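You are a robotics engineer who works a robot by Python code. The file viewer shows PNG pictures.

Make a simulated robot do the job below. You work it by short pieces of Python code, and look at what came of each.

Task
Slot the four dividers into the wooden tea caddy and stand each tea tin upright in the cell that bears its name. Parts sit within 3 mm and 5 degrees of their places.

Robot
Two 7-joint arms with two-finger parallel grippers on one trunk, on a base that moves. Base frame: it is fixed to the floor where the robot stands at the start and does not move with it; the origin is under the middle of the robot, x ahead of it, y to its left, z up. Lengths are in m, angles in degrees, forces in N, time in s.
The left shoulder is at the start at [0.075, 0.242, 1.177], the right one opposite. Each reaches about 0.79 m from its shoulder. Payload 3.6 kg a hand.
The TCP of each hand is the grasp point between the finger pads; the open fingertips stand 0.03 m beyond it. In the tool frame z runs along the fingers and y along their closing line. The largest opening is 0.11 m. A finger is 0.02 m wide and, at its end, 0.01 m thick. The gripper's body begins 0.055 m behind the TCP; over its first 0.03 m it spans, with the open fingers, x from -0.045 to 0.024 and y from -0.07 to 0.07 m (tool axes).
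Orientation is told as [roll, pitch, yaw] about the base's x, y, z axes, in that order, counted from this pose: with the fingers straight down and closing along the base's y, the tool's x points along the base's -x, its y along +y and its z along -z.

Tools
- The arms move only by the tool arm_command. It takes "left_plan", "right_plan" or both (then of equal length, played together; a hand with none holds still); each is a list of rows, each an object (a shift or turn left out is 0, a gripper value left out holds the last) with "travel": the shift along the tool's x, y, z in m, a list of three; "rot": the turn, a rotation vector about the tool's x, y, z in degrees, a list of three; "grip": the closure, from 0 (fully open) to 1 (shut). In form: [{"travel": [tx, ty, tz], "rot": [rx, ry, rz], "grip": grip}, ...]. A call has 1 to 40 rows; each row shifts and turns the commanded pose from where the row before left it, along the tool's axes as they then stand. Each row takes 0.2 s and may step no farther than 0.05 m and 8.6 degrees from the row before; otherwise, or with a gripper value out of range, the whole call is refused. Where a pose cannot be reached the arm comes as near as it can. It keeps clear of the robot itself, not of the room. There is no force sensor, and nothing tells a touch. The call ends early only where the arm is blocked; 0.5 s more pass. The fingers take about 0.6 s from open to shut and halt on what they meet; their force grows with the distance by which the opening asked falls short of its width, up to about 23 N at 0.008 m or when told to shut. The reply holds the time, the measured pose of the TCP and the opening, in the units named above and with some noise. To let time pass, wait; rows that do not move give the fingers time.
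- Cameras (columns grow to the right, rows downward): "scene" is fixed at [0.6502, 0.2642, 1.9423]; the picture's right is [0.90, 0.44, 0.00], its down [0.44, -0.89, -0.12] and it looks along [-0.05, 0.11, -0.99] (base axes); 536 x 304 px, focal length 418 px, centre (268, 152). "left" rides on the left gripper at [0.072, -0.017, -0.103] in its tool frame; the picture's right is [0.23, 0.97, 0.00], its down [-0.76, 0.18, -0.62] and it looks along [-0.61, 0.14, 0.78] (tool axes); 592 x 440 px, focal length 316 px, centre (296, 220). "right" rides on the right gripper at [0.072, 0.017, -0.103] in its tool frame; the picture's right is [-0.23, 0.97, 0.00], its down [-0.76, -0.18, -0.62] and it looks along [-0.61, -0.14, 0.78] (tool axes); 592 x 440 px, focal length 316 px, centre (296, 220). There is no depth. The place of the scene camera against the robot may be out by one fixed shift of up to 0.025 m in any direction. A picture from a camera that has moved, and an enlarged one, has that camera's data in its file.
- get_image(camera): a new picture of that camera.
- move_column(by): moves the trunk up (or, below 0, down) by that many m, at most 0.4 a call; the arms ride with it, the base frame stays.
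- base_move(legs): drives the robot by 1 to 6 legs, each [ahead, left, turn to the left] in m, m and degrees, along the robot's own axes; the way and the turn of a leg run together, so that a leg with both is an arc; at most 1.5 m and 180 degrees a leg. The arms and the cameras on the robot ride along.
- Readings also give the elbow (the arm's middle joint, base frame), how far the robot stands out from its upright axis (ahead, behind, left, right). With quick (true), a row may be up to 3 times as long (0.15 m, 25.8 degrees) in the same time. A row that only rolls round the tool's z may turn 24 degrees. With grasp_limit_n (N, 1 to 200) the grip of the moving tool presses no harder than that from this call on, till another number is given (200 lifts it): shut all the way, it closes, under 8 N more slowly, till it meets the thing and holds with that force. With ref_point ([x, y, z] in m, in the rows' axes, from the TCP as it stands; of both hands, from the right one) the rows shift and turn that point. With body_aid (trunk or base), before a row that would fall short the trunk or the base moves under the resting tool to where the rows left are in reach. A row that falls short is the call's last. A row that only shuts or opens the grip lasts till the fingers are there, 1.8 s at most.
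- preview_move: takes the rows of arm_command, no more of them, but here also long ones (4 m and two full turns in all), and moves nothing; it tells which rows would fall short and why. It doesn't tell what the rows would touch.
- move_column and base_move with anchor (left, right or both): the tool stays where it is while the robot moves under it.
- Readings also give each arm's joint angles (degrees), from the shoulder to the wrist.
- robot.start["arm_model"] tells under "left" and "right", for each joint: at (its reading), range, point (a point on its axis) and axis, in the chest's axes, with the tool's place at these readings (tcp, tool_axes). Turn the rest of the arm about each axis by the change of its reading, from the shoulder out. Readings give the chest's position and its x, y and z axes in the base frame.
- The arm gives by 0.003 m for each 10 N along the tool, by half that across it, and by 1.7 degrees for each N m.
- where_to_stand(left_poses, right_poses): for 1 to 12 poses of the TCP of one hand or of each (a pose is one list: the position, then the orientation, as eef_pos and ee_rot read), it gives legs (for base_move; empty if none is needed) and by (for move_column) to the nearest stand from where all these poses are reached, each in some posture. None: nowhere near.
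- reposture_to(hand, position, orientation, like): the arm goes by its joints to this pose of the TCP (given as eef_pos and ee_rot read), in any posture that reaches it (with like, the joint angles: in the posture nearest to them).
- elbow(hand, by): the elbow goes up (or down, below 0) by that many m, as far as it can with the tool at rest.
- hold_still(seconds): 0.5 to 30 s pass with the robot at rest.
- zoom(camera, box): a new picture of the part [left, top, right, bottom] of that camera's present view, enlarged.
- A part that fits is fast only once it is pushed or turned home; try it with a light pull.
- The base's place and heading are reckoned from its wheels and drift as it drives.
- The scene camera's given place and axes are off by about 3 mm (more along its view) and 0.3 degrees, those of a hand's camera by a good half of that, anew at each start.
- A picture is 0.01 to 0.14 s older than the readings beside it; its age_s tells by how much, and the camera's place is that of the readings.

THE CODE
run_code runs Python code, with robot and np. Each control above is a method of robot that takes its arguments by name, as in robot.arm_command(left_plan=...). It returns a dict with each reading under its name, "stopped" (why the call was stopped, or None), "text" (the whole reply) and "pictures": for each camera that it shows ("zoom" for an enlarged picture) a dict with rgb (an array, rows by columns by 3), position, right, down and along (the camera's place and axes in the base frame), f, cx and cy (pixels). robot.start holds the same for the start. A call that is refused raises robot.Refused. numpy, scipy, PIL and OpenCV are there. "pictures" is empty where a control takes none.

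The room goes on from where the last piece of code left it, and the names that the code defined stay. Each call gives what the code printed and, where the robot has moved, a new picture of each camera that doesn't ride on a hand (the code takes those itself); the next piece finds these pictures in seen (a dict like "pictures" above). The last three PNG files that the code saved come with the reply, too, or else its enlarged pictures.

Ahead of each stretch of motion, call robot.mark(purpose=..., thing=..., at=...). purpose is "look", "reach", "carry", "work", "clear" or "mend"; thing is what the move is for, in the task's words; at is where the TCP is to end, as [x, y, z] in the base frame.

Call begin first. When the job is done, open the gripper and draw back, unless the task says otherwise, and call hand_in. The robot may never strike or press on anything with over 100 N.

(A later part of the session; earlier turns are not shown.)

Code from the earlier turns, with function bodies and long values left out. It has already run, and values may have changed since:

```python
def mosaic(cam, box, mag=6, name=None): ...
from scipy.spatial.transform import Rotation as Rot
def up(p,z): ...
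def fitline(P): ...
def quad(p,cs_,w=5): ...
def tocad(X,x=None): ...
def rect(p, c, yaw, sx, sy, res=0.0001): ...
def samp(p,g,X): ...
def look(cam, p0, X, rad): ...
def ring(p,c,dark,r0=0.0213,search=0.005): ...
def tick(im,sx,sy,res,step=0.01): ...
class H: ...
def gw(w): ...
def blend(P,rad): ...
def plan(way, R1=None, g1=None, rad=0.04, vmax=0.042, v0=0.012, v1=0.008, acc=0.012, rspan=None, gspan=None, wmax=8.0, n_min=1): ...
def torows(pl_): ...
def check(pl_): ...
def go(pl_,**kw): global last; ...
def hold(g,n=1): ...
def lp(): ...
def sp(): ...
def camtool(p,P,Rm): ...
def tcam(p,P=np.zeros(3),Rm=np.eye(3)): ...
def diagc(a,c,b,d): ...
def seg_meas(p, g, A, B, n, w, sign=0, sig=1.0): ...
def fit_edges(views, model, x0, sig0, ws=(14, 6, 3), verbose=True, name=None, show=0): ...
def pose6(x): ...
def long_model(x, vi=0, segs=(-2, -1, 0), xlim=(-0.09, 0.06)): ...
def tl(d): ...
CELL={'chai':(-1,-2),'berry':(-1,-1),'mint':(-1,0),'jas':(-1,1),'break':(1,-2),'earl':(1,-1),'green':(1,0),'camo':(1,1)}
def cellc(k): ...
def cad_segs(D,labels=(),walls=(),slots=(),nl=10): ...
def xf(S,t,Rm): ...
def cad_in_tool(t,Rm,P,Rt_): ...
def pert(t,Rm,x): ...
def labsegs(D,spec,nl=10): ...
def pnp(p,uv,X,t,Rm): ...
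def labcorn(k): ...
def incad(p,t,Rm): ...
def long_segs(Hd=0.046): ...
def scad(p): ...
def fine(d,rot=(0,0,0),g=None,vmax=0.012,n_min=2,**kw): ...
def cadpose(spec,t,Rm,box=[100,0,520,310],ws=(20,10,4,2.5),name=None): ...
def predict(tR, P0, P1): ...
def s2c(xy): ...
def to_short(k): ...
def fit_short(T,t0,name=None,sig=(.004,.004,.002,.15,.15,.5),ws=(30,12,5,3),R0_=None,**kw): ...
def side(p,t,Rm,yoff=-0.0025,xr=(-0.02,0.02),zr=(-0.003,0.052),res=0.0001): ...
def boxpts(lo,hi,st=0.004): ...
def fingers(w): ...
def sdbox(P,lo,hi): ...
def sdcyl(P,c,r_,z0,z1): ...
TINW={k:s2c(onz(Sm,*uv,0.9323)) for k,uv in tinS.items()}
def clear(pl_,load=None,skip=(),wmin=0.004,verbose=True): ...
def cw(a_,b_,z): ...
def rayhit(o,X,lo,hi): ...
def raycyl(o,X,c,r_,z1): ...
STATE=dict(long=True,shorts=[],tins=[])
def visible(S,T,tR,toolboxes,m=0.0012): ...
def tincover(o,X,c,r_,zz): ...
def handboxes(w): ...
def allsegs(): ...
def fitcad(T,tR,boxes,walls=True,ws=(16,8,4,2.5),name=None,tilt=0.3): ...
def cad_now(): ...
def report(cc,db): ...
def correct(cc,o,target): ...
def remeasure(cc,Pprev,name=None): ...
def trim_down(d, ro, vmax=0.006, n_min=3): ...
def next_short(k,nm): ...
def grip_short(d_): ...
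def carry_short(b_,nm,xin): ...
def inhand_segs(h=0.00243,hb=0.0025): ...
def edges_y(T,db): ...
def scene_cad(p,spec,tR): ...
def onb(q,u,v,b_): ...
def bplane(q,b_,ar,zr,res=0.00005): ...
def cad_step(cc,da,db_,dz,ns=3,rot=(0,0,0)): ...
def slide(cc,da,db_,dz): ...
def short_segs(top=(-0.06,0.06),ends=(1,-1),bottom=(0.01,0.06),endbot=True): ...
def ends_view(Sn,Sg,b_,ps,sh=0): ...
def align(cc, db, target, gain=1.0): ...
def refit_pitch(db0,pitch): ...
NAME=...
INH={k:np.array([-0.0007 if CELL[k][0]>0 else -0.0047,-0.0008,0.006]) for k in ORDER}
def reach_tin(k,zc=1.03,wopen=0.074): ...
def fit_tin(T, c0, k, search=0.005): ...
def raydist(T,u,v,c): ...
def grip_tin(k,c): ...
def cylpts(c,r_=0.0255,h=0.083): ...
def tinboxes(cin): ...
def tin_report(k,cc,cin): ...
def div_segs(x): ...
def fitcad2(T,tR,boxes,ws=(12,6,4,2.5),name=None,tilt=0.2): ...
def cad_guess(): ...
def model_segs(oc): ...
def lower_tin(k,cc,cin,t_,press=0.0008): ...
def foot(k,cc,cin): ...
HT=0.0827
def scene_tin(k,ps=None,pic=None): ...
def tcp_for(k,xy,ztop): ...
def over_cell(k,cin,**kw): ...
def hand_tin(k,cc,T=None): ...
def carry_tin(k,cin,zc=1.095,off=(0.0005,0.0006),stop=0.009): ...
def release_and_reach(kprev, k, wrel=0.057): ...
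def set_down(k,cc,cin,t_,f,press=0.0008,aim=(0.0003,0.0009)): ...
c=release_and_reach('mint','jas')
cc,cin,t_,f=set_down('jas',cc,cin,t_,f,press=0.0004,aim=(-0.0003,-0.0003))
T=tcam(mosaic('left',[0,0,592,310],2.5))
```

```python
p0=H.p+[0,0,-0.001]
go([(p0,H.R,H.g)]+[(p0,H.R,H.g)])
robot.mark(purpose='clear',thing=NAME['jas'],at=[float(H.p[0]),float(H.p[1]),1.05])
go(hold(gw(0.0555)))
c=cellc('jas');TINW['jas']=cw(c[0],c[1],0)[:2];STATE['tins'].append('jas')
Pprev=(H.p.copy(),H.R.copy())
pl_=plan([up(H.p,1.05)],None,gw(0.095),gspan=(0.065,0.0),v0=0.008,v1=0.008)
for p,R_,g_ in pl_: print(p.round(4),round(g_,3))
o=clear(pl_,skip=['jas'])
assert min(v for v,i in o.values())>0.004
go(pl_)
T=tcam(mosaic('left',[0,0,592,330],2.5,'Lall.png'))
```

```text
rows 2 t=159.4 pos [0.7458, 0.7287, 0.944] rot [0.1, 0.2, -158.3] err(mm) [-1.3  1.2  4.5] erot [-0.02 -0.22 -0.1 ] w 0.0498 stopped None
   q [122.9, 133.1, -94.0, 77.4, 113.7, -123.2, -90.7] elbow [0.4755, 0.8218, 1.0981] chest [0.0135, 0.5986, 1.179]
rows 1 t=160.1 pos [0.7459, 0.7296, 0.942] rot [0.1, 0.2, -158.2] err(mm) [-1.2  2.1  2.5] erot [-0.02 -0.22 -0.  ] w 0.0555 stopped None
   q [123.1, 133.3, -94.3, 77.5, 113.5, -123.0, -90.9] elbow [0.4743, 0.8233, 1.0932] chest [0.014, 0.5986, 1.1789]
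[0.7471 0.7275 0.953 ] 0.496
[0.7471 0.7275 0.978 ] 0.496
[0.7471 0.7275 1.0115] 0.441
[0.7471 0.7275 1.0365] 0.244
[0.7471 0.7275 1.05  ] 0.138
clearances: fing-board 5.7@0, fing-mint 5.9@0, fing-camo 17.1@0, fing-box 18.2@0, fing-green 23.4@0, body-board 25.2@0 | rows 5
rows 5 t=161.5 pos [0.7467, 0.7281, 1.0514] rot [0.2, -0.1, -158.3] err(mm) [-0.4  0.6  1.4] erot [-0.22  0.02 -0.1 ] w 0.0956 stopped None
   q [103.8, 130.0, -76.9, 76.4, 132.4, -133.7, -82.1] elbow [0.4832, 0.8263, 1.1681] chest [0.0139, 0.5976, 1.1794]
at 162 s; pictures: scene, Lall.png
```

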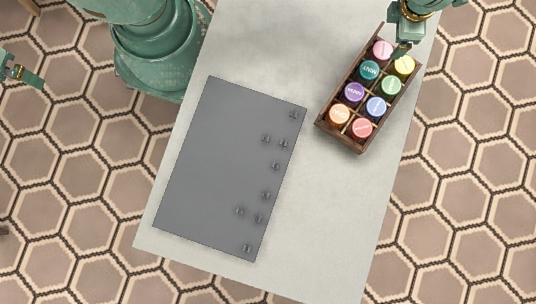

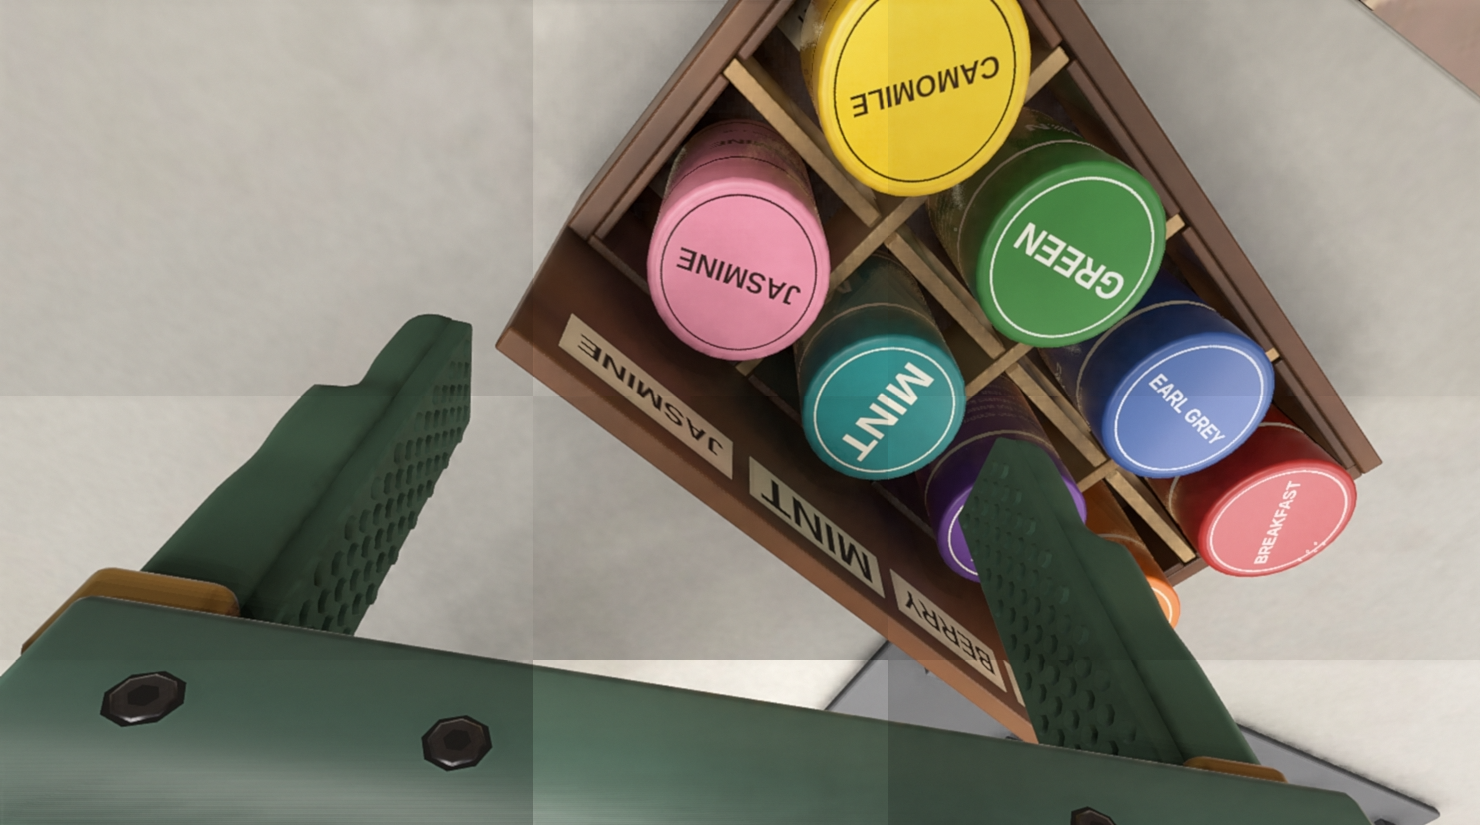

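```python
for k in ('camo','green','earl','break','chai','berry','mint','jas'): scene_tin(k)
S_=mosaic('scene',[305,15,430,162],6,'final.png')
```

```text
scene: camo offset [-0.7  -2.02] r 21.42 n 76 e 0.015
scene: green offset [0.2  0.45] r 21.4 n 90 e 0.019
scene: earl offset [-0.43 -1.2 ] r 21.4 n 90 e 0.012
scene: break offset [-0.62  0.27] r 21.41 n 90 e 0.019
scene: chai offset [-0.57 -2.12] r 21.4 n 90 e 0.012
scene: berry offset [ 0.12 -0.33] r 21.42 n 90 e 0.02
scene: mint offset [-0.08  2.27] r 21.42 n 90 e 0.011
scene: jas offset [ 0.17 -0.82] r 21.42 n 87 e 0.012
at 162 s; pictures: final.png
```

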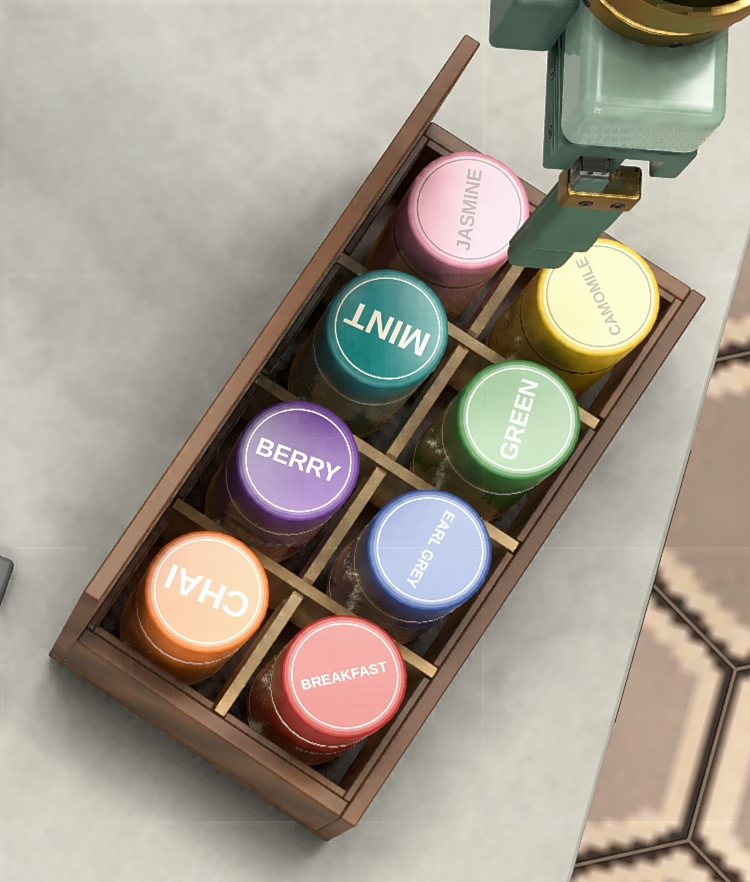

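```python
T=tcam(mosaic('left',[0,0,592,330],2.5))
g0=predict(cc,Pprev,(H.p,H.R))
bx=handboxes(0.095)
for k in CELL:
    ct=g0[0]+g0[1]@(cellc(k)+[0,0,HT]); bx.append((ct,0.0295,(ct[2]-0.002,ct[2]+0.085)))
c2=fitcad2(T,g0,bx,name='fit.png',ws=(10,6,4,2.5))
print('tilt',np.degrees(Rot.from_matrix(H.R@c2[1]).as_rotvec()).round(2),'pos',(H.p+H.R@c2[0]).round(4))
for k in ('jas','mint','berry','camo','green','earl','break'): hand_tin(k,c2,T)
```

```text
n 129 inl 129 med 0.1
tilt [-0.16 -0.64 -8.09] pos [0.7628 0.6253 0.853 ]
hand: jas offset [ 0.77 -0.66  0.53] n 90 e 0.023
hand: mint offset [0.45 2.55 0.23] n 90 e 0.022
hand: berry offset [2.24 3.48 4.43] n 25 e 0.023
hand: camo offset [-0.37 -1.98 -0.61] n 70 e 0.02
hand: green offset [ 0.52  0.59 -0.74] n 90 e 0.037
hand: earl offset [-0.08 -1.05 -1.07] n 90 e 0.062
hand: break offset [-0.26  0.39 -1.25] n 90 e 0.075
at 162 s; pictures: fit.png
```

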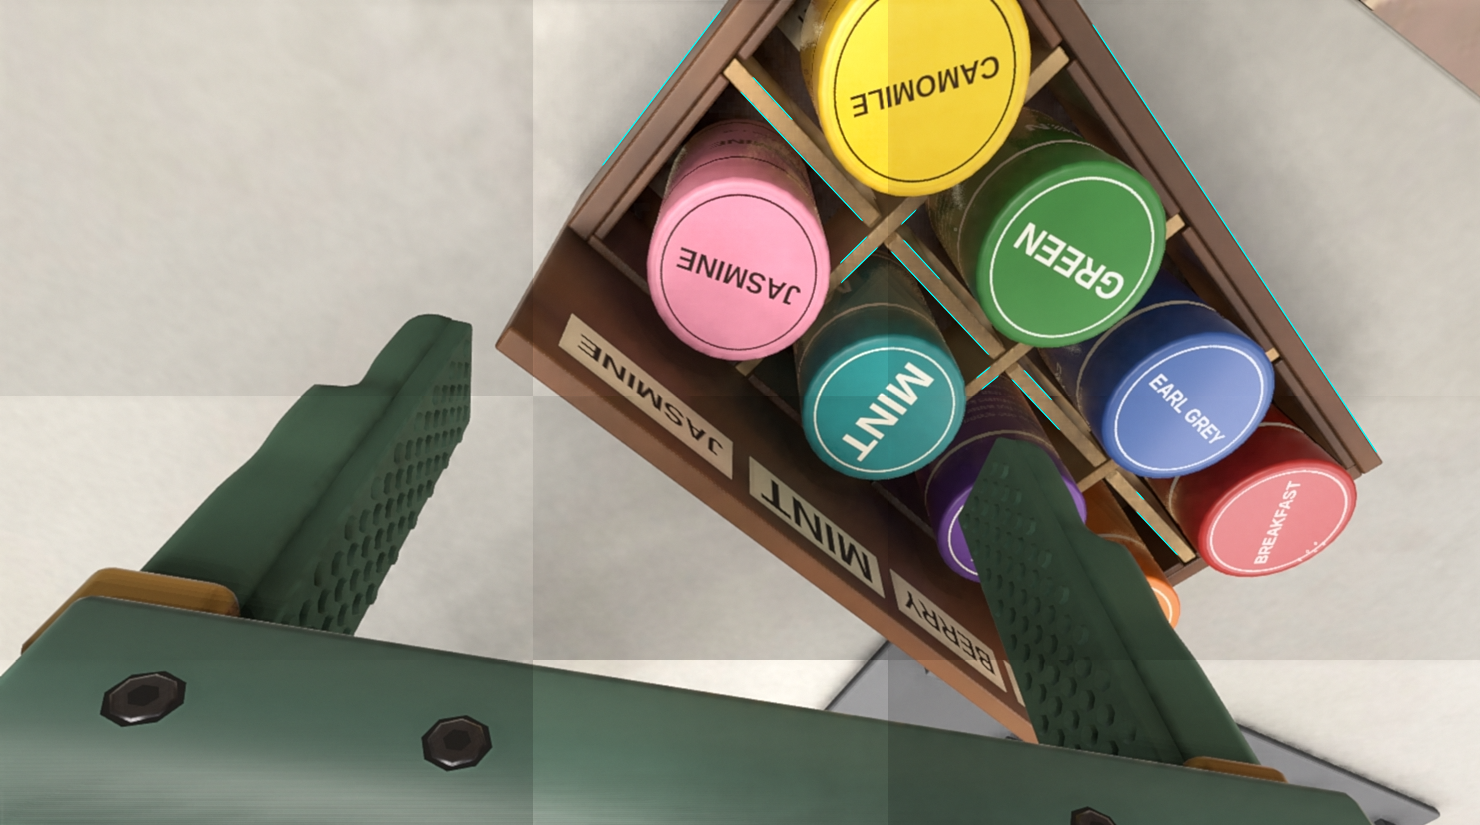

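```python
end=[0.57,0.60,1.12]
pl_=plan([end],None,0.0,gspan=(0.0,0.1),v0=0.012,v1=0.008)
o=clear(pl_);assert min([v for v,i in o.values()]+[1])>0.025
robot.mark(purpose='clear',thing='wooden tea caddy',at=end)
r=go(pl_)
for k in ('camo','green','earl','break','chai','berry','mint','jas'): scene_tin(k)
S_=mosaic('scene',[305,15,430,162],6,'final.png')
print(r['left_gripper_width'],r['right_gripper_width'],r['right_eef_pos'])
```

```text
clearances:  | rows 8
rows 8 t=163.6 pos [0.5675, 0.6043, 1.1204] rot [0.1, 0.1, -158.3] err(mm) [-2.5  4.3  0.4] erot [-0.06 -0.13 -0.1 ] w 0.1093 stopped None
   q [82.4, 141.0, -59.8, 123.0, 153.9, -122.7, -47.2] elbow [0.4375, 0.8569, 1.2563] chest [0.014, 0.5975, 1.1791]
scene: camo offset [-0.7  -2.02] r 21.42 n 90 e 0.012
scene: green offset [0.19 0.44] r 21.4 n 90 e 0.017
scene: earl offset [-0.44 -1.19] r 21.41 n 90 e 0.019
scene: break offset [-0.62  0.27] r 21.42 n 90 e 0.015
scene: chai offset [-0.57 -2.11] r 21.41 n 90 e 0.02
scene: berry offset [ 0.12 -0.32] r 21.41 n 90 e 0.017
scene: mint offset [-0.09  2.27] r 21.41 n 90 e 0.018
scene: jas offset [ 0.18 -0.82] r 21.42 n 90 e 0.019
0.1093 0.1101 [0.1269, 0.2599, 1.2165]
at 164 s; pictures: scene, final.png
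```

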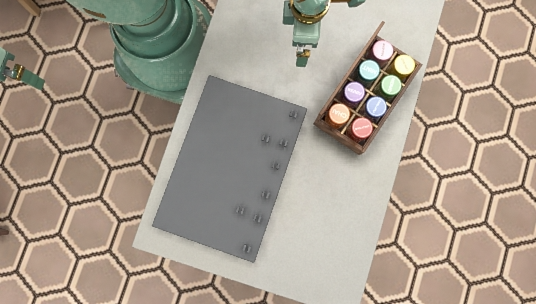

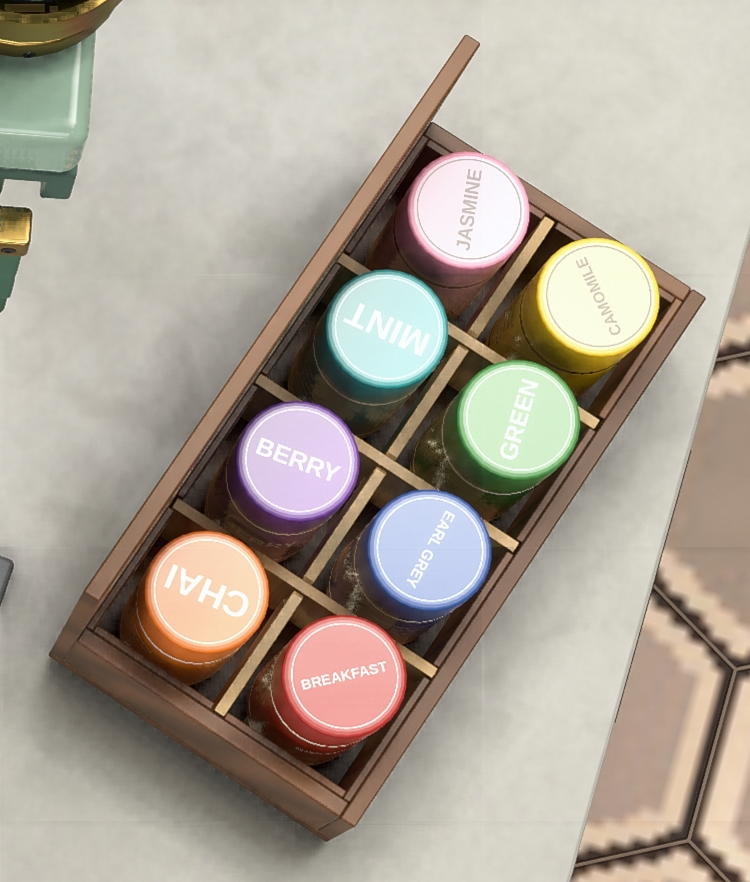

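Request:
hand_in()

```text
Handed in.
```

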